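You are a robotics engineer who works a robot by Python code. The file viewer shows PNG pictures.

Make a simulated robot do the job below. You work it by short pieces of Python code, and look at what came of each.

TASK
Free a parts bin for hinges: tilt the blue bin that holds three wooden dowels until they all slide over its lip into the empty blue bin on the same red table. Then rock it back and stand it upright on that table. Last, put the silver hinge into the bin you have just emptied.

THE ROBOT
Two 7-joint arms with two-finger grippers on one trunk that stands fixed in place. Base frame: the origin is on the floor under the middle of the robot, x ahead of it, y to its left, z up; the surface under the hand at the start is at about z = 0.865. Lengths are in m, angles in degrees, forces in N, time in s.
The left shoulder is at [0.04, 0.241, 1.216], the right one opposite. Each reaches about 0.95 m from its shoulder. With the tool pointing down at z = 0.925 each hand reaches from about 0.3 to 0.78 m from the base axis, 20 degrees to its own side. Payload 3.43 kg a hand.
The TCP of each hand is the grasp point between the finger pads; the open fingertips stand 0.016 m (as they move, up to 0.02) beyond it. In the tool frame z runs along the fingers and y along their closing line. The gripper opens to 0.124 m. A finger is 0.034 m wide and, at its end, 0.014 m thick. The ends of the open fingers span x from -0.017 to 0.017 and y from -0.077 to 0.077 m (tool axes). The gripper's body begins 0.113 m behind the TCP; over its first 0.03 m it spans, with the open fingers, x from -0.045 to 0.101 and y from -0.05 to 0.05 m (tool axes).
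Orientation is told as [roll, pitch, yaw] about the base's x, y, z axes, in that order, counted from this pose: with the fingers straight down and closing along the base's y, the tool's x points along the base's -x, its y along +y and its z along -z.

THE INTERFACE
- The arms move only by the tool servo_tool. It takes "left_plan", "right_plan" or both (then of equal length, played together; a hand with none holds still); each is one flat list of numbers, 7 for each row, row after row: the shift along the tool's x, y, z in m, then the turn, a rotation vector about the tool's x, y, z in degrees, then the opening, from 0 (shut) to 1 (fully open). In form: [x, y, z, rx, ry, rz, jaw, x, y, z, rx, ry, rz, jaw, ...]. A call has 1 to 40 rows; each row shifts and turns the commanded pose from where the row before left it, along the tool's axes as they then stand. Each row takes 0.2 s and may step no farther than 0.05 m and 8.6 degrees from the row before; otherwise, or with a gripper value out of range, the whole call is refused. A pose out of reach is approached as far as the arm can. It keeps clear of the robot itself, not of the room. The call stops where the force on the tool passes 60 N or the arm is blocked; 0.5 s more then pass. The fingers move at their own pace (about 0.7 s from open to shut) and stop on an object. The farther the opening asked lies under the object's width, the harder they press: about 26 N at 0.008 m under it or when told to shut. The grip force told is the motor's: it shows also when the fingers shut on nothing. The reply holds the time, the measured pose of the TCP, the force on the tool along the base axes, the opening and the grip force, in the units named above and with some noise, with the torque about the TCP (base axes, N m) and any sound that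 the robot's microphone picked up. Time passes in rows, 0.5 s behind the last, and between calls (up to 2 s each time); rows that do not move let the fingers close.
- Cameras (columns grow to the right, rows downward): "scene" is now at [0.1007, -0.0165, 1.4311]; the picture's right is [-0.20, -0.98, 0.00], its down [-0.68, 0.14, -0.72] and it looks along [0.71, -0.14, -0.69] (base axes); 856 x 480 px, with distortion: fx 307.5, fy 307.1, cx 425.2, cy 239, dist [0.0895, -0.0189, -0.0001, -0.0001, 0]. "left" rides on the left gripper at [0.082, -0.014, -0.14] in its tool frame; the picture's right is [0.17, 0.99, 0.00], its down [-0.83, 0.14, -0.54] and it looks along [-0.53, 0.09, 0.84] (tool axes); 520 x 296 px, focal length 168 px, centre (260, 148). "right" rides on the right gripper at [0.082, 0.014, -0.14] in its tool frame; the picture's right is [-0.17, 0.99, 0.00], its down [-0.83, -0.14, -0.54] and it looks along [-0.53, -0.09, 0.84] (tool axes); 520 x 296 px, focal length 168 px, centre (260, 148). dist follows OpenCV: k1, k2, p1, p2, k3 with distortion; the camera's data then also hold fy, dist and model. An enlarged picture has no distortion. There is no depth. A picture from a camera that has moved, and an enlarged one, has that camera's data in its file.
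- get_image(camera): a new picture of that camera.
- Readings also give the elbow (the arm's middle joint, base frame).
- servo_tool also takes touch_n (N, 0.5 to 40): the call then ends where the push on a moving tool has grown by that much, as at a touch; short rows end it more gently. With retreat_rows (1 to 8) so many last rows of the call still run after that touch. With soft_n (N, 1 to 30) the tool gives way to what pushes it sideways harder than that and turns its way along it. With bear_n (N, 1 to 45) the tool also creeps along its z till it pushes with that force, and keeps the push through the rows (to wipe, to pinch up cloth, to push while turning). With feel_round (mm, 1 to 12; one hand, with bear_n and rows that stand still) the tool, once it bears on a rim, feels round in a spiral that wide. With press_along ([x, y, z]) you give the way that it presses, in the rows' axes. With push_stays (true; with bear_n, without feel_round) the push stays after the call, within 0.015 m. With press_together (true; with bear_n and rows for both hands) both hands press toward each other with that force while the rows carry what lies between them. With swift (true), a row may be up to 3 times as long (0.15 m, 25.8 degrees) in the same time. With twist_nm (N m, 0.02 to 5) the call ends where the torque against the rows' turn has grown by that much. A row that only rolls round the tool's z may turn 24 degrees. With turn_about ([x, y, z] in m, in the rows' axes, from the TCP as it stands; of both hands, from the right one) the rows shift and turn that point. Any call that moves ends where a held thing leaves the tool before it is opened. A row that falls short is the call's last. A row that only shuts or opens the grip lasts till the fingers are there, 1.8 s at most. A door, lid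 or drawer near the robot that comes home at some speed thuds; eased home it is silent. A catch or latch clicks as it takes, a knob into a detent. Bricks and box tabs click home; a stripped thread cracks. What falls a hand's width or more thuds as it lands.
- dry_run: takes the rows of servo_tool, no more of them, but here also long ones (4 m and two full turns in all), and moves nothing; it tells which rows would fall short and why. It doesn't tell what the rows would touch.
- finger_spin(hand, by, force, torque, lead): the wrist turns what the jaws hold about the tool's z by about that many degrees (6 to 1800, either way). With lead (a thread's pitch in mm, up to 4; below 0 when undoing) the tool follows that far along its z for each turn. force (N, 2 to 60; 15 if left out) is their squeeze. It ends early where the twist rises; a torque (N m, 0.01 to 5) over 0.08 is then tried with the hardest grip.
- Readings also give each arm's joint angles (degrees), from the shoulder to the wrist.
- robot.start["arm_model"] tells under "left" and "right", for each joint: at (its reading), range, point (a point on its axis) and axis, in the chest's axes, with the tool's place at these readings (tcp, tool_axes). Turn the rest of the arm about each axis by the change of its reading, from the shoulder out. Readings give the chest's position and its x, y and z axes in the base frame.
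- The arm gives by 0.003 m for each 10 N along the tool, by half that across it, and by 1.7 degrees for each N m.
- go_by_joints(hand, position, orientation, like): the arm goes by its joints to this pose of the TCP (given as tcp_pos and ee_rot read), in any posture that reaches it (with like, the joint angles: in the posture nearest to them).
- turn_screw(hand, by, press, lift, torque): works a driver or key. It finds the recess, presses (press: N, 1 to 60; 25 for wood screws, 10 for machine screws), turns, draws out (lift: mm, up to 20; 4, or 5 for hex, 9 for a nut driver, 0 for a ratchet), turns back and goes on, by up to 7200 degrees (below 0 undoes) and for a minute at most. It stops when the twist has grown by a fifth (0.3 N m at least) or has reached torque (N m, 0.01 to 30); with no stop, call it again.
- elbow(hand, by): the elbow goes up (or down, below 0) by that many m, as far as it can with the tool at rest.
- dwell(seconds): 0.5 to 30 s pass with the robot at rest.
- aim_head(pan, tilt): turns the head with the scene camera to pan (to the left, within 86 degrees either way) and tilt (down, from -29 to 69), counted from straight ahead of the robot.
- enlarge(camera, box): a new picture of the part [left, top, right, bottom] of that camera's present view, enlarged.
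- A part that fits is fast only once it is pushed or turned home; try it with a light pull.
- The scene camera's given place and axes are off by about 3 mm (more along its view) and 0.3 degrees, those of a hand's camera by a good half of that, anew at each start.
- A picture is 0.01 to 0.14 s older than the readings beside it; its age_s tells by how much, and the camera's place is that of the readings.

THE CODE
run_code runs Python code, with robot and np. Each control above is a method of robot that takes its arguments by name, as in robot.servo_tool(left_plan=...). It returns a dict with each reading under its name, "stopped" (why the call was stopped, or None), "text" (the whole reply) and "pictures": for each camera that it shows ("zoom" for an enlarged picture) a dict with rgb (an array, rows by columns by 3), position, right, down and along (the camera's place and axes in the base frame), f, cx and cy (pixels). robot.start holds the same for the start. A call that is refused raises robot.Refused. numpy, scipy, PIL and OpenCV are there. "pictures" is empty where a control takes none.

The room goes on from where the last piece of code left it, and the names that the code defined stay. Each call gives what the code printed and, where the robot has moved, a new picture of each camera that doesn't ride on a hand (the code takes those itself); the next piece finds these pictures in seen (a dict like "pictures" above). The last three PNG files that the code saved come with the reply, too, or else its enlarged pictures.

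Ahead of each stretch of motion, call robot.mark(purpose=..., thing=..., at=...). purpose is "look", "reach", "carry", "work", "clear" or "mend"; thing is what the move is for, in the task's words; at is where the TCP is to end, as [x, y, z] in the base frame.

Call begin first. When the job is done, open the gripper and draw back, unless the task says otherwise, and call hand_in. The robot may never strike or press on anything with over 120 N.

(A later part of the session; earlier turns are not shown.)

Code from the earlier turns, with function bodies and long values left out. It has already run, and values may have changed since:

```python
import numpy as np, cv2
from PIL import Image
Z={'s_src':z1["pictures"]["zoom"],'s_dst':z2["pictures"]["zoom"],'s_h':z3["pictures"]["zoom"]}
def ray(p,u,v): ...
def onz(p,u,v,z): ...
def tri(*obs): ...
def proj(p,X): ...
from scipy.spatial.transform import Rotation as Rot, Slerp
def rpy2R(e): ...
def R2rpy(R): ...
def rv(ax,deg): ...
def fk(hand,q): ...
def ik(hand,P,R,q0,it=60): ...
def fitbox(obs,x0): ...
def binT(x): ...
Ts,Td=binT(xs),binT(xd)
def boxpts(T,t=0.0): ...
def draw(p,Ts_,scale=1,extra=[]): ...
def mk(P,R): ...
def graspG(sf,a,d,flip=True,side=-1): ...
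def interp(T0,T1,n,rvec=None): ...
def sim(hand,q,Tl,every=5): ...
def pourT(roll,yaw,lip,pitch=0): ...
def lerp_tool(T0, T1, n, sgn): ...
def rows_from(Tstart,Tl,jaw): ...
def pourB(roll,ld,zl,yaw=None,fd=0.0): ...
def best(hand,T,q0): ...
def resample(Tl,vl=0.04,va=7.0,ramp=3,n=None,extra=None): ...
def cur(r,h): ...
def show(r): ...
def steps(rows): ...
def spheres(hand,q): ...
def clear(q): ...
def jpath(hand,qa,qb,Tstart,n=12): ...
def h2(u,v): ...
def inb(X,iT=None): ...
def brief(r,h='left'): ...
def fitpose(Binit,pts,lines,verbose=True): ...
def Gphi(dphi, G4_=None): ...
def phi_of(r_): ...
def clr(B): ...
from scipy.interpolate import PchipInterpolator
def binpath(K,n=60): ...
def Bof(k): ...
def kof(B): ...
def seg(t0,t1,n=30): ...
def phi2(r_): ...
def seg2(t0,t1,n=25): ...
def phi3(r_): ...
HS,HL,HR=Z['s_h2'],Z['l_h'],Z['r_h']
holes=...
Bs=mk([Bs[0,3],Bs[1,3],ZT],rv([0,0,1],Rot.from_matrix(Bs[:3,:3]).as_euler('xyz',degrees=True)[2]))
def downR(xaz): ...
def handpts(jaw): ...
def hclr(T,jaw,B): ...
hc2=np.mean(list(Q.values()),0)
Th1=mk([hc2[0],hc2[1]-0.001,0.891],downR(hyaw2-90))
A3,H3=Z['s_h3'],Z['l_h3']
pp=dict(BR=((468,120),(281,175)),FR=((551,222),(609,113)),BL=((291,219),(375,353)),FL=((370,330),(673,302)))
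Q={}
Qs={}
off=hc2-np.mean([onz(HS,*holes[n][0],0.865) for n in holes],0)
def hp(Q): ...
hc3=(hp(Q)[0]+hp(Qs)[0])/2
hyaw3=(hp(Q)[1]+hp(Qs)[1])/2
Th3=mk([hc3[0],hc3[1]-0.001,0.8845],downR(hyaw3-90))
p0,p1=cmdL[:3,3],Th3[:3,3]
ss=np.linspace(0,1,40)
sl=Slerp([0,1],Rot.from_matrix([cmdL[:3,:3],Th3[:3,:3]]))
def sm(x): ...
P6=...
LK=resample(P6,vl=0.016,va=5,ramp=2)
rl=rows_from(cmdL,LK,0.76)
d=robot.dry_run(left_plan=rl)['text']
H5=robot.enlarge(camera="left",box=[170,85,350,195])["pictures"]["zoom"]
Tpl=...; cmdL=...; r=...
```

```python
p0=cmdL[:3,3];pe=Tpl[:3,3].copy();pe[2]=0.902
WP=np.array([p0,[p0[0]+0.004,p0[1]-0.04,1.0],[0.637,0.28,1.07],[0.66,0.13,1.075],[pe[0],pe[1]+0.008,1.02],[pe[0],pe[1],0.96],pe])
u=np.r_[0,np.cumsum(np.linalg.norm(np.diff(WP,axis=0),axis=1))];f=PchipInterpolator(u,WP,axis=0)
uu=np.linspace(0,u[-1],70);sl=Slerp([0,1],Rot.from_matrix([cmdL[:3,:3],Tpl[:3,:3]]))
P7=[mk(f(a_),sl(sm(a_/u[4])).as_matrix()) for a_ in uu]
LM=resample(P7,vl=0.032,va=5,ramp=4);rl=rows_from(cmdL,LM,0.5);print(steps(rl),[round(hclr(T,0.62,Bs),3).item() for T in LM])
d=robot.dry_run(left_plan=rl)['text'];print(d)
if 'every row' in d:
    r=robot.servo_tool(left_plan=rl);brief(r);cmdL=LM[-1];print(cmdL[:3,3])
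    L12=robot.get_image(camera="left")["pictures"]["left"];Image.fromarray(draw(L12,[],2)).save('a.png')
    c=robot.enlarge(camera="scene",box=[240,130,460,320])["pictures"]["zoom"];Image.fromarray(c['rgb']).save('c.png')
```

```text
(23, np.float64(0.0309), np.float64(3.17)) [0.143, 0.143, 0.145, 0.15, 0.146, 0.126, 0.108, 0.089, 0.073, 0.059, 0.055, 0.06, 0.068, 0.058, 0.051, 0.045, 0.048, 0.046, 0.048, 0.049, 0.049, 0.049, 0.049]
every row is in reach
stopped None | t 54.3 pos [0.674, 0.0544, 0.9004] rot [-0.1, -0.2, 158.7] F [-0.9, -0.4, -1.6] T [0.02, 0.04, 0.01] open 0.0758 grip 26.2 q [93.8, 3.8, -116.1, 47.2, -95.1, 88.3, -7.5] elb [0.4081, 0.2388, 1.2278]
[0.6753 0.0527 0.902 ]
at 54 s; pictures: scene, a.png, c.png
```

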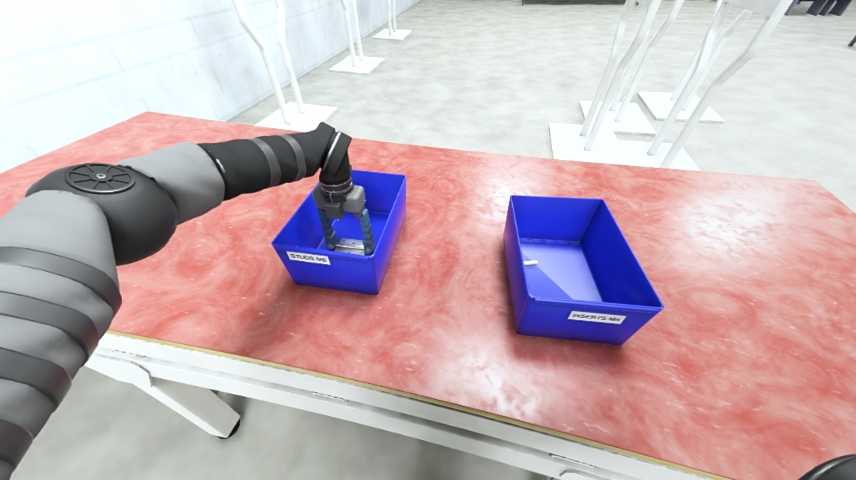

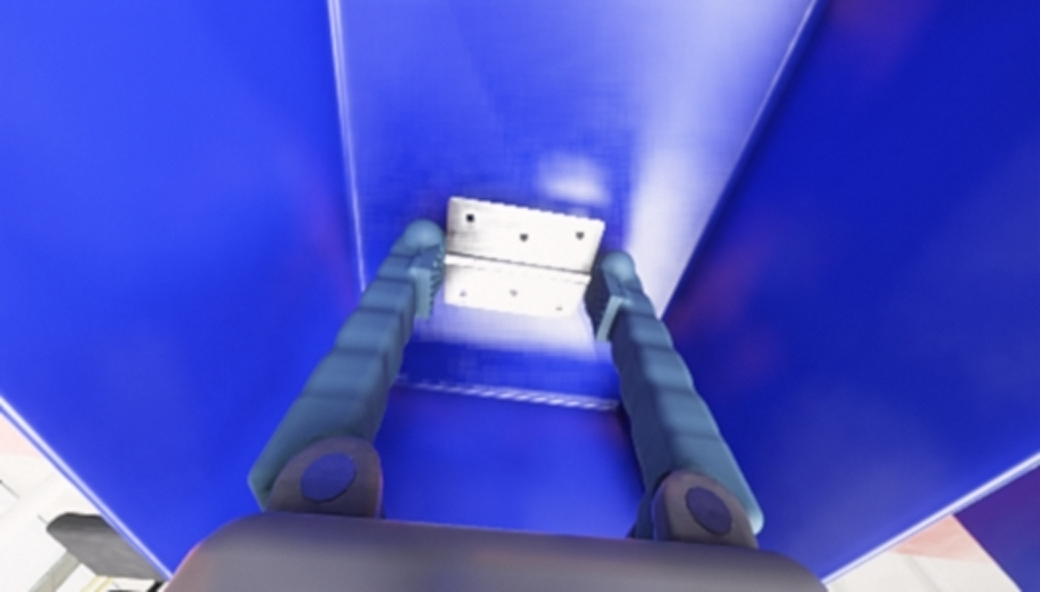

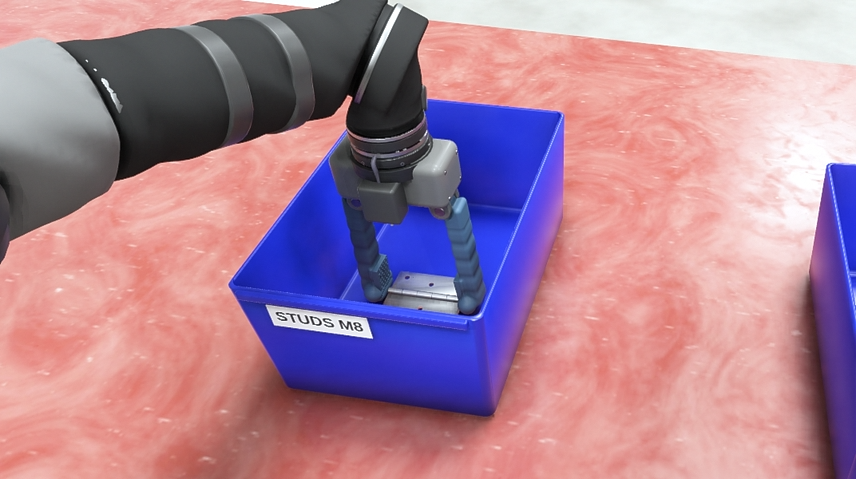

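```python
r=robot.servo_tool(left_plan=[0,0,0.003,0,0,0,0.5]*2+[0,0,0.002,0,0,0,0.5]*5,touch_n=3);brief(r)
a=robot.enlarge(camera="left",box=[170,85,350,195])["pictures"]["zoom"];Image.fromarray(draw(a,[],2)).save('a.png')
```

```text
stopped stopped in row 7 (left hand): the force on the tool changed by as much as was asked; the commanded pose now lies on the row's line, as far along as the tool got | t 56.3 pos [0.6745, 0.0535, 0.888] rot [0.0, -0.2, 158.7] F [0.4, -0.5, 0.5] T [-0.05, -0.03, -0.02] open 0.0758 grip 25.9 q [92.6, 3.4, -116.1, 46.2, -95.2, 87.5, -7.5] elb [0.4083, 0.2348, 1.2188]
  >> stopped in row 7 (left hand): the force on the tool changed by as much as was asked; the commanded pose now lies on the row's line, as far along as the tool got
at 56 s; pictures: scene, a.png
```

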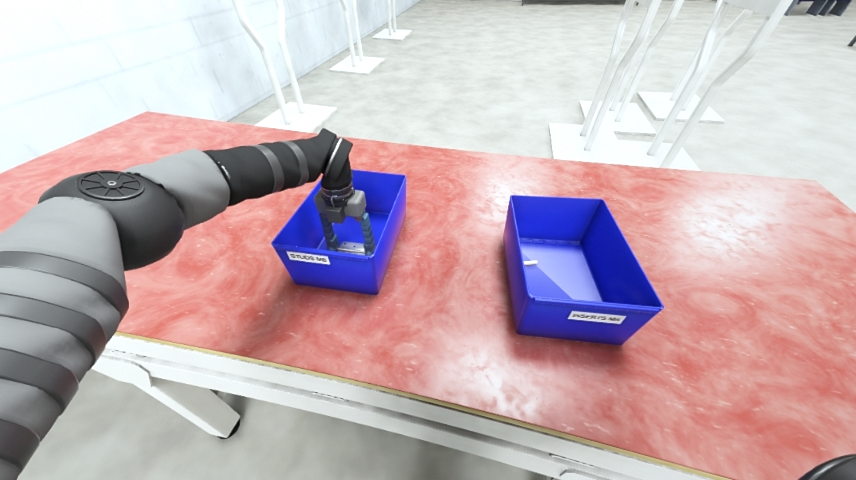

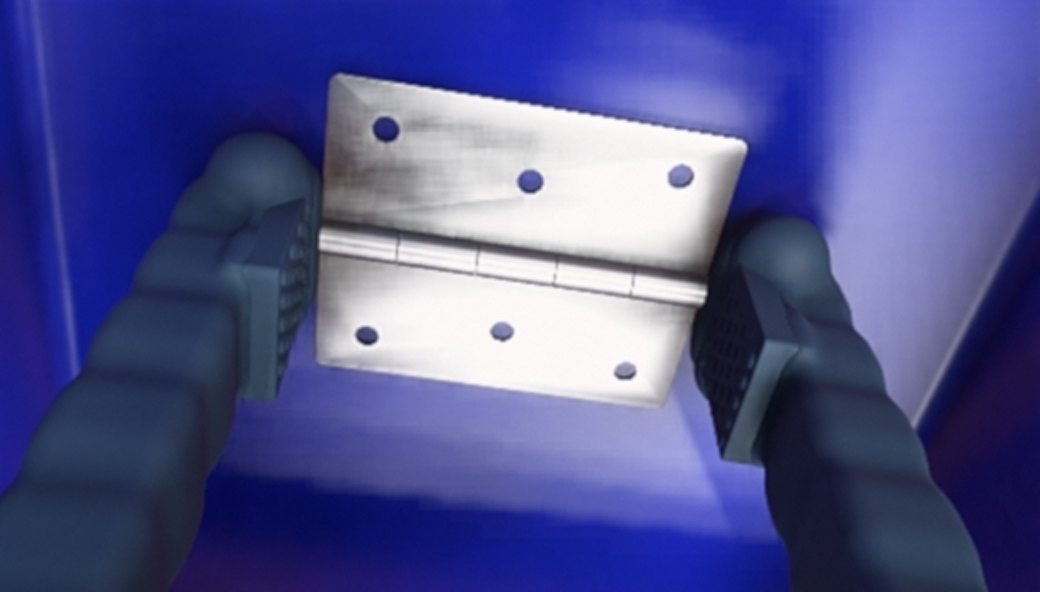

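```python
cmdL=cmdL.copy();cmdL[2,3]=0.888;p0=cmdL[:3,3]
WP=np.array([p0,p0+[0,0,0.08],p0+[-0.008,0.004,0.16],[0.62,0.11,1.12],[0.55,0.22,1.16]])
u=np.r_[0,np.cumsum(np.linalg.norm(np.diff(WP,axis=0),axis=1))];f=PchipInterpolator(u,WP,axis=0);uu=np.linspace(0,u[-1],50)
LN_,jw=resample([mk(f(a_),cmdL[:3,:3]) for a_ in uu],vl=0.038,ramp=3,extra=np.interp(uu,[0.14,0.24],[0.78,1.0]))
rl=rows_from(cmdL,LN_,jw);print(steps(rl),[round(hclr(T,j,Bs),3).item() for T,j in zip(LN_,jw)])
d=robot.dry_run(left_plan=rl)['text'];print(d)
if 'every row' in d:
    robot.mark(purpose="clear",thing="silver hinge",at=[float(v) for v in WP[-1]])
    r=robot.servo_tool(left_plan=[0,0,0,0,0,0,0.78]);brief(r)
    r=robot.servo_tool(left_plan=rl);brief(r);cmdL=LN_[-1]
    S13=robot.enlarge(camera="scene",box=[250,140,690,370])["pictures"]["zoom"];Image.fromarray(draw(S13,[Bs,Td])).save('a.png')
    R13=robot.enlarge(camera="right",box=[80,40,310,195])["pictures"]["zoom"];Image.fromarray(draw(R13,[],2)).save('b.png')
    L13=robot.get_image(camera="left")["pictures"]["left"];Image.fromarray(draw(L13,[],2)).save('c.png')
```

```text
(14, np.float64(0.0366), np.float64(0.0)) [0.039, 0.039, 0.039, 0.039, 0.042, 0.055, 0.071, 0.089, 0.107, 0.122, 0.133, 0.14, 0.144, 0.146]
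every row is in reach
stopped None | t 57.3 pos [0.6745, 0.0536, 0.8879] rot [0.0, -0.2, 158.7] F [0.3, 0.3, -0.2] T [0.0, 0.01, 0.02] open 0.0966 grip 0.0 q [92.6, 3.4, -116.1, 46.2, -95.2, 87.5, -7.5] elb [0.4083, 0.2348, 1.2188]
stopped None | t 60.6 pos [0.5512, 0.2207, 1.1599] rot [0.0, -0.1, 158.7] F [0.0, -0.1, 0.9] T [-0.01, 0.03, -0.02] open 0.123 grip 0.0 q [128.1, 36.2, -117.1, 88.4, -94.5, 107.7, -11.0] elb [0.2946, 0.4364, 1.3996]
at 61 s; pictures: scene, a.png, b.png, c.png
```

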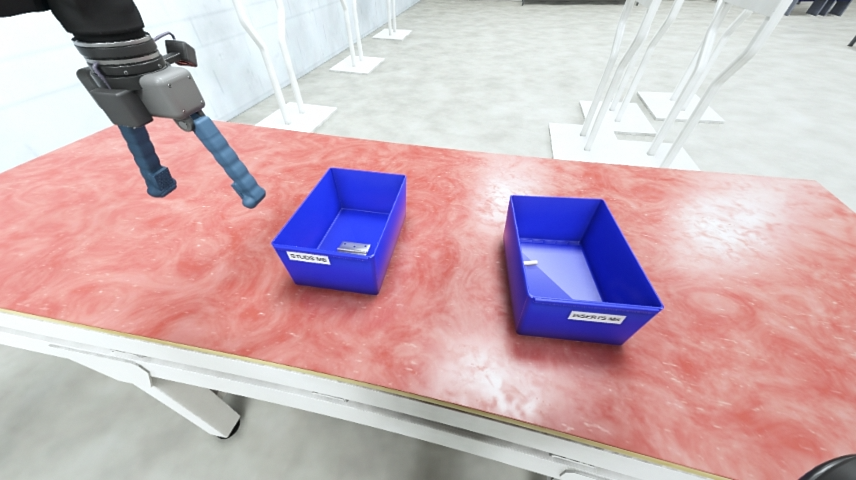

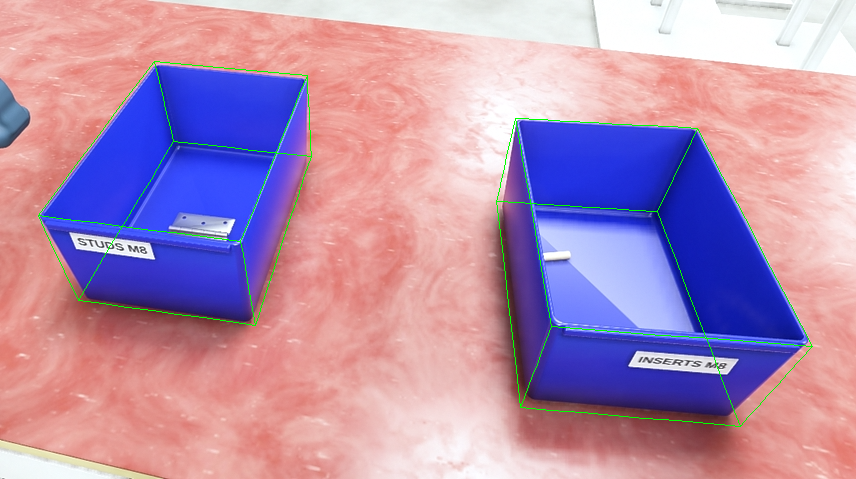

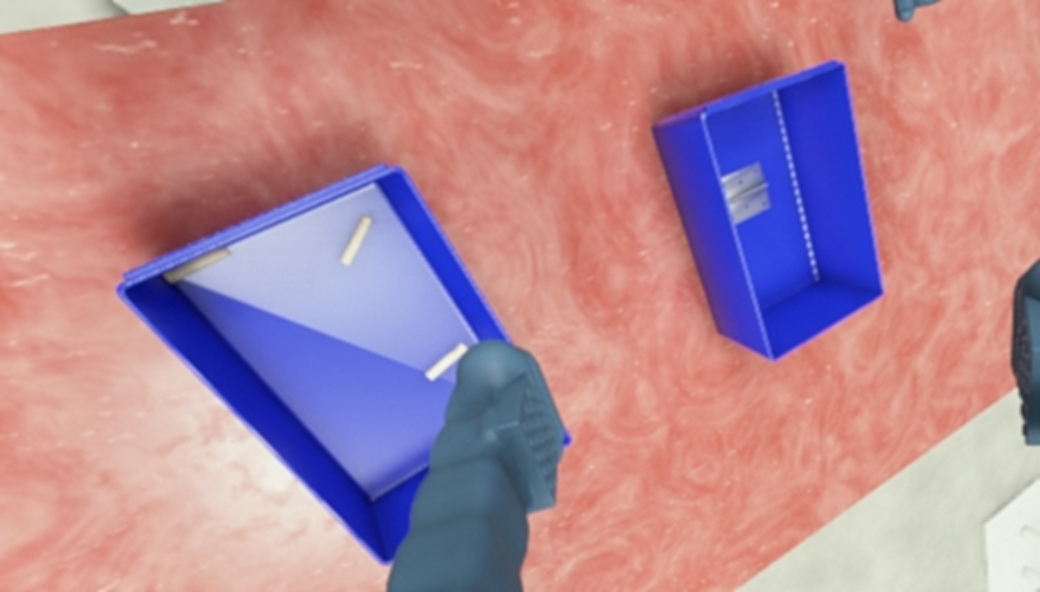

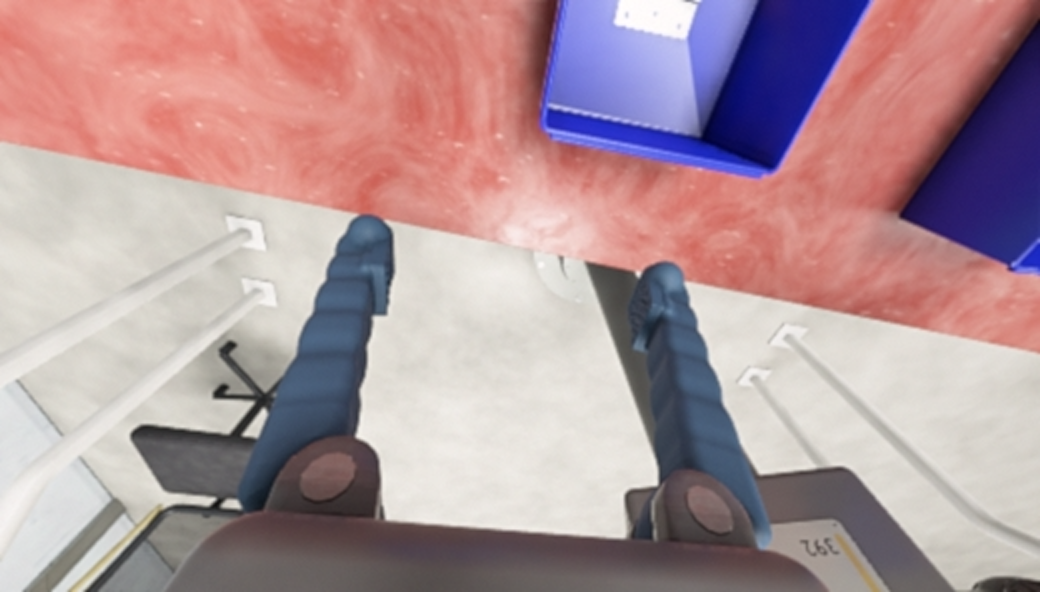

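Request:
hand_in()

```text
Handed in.
```

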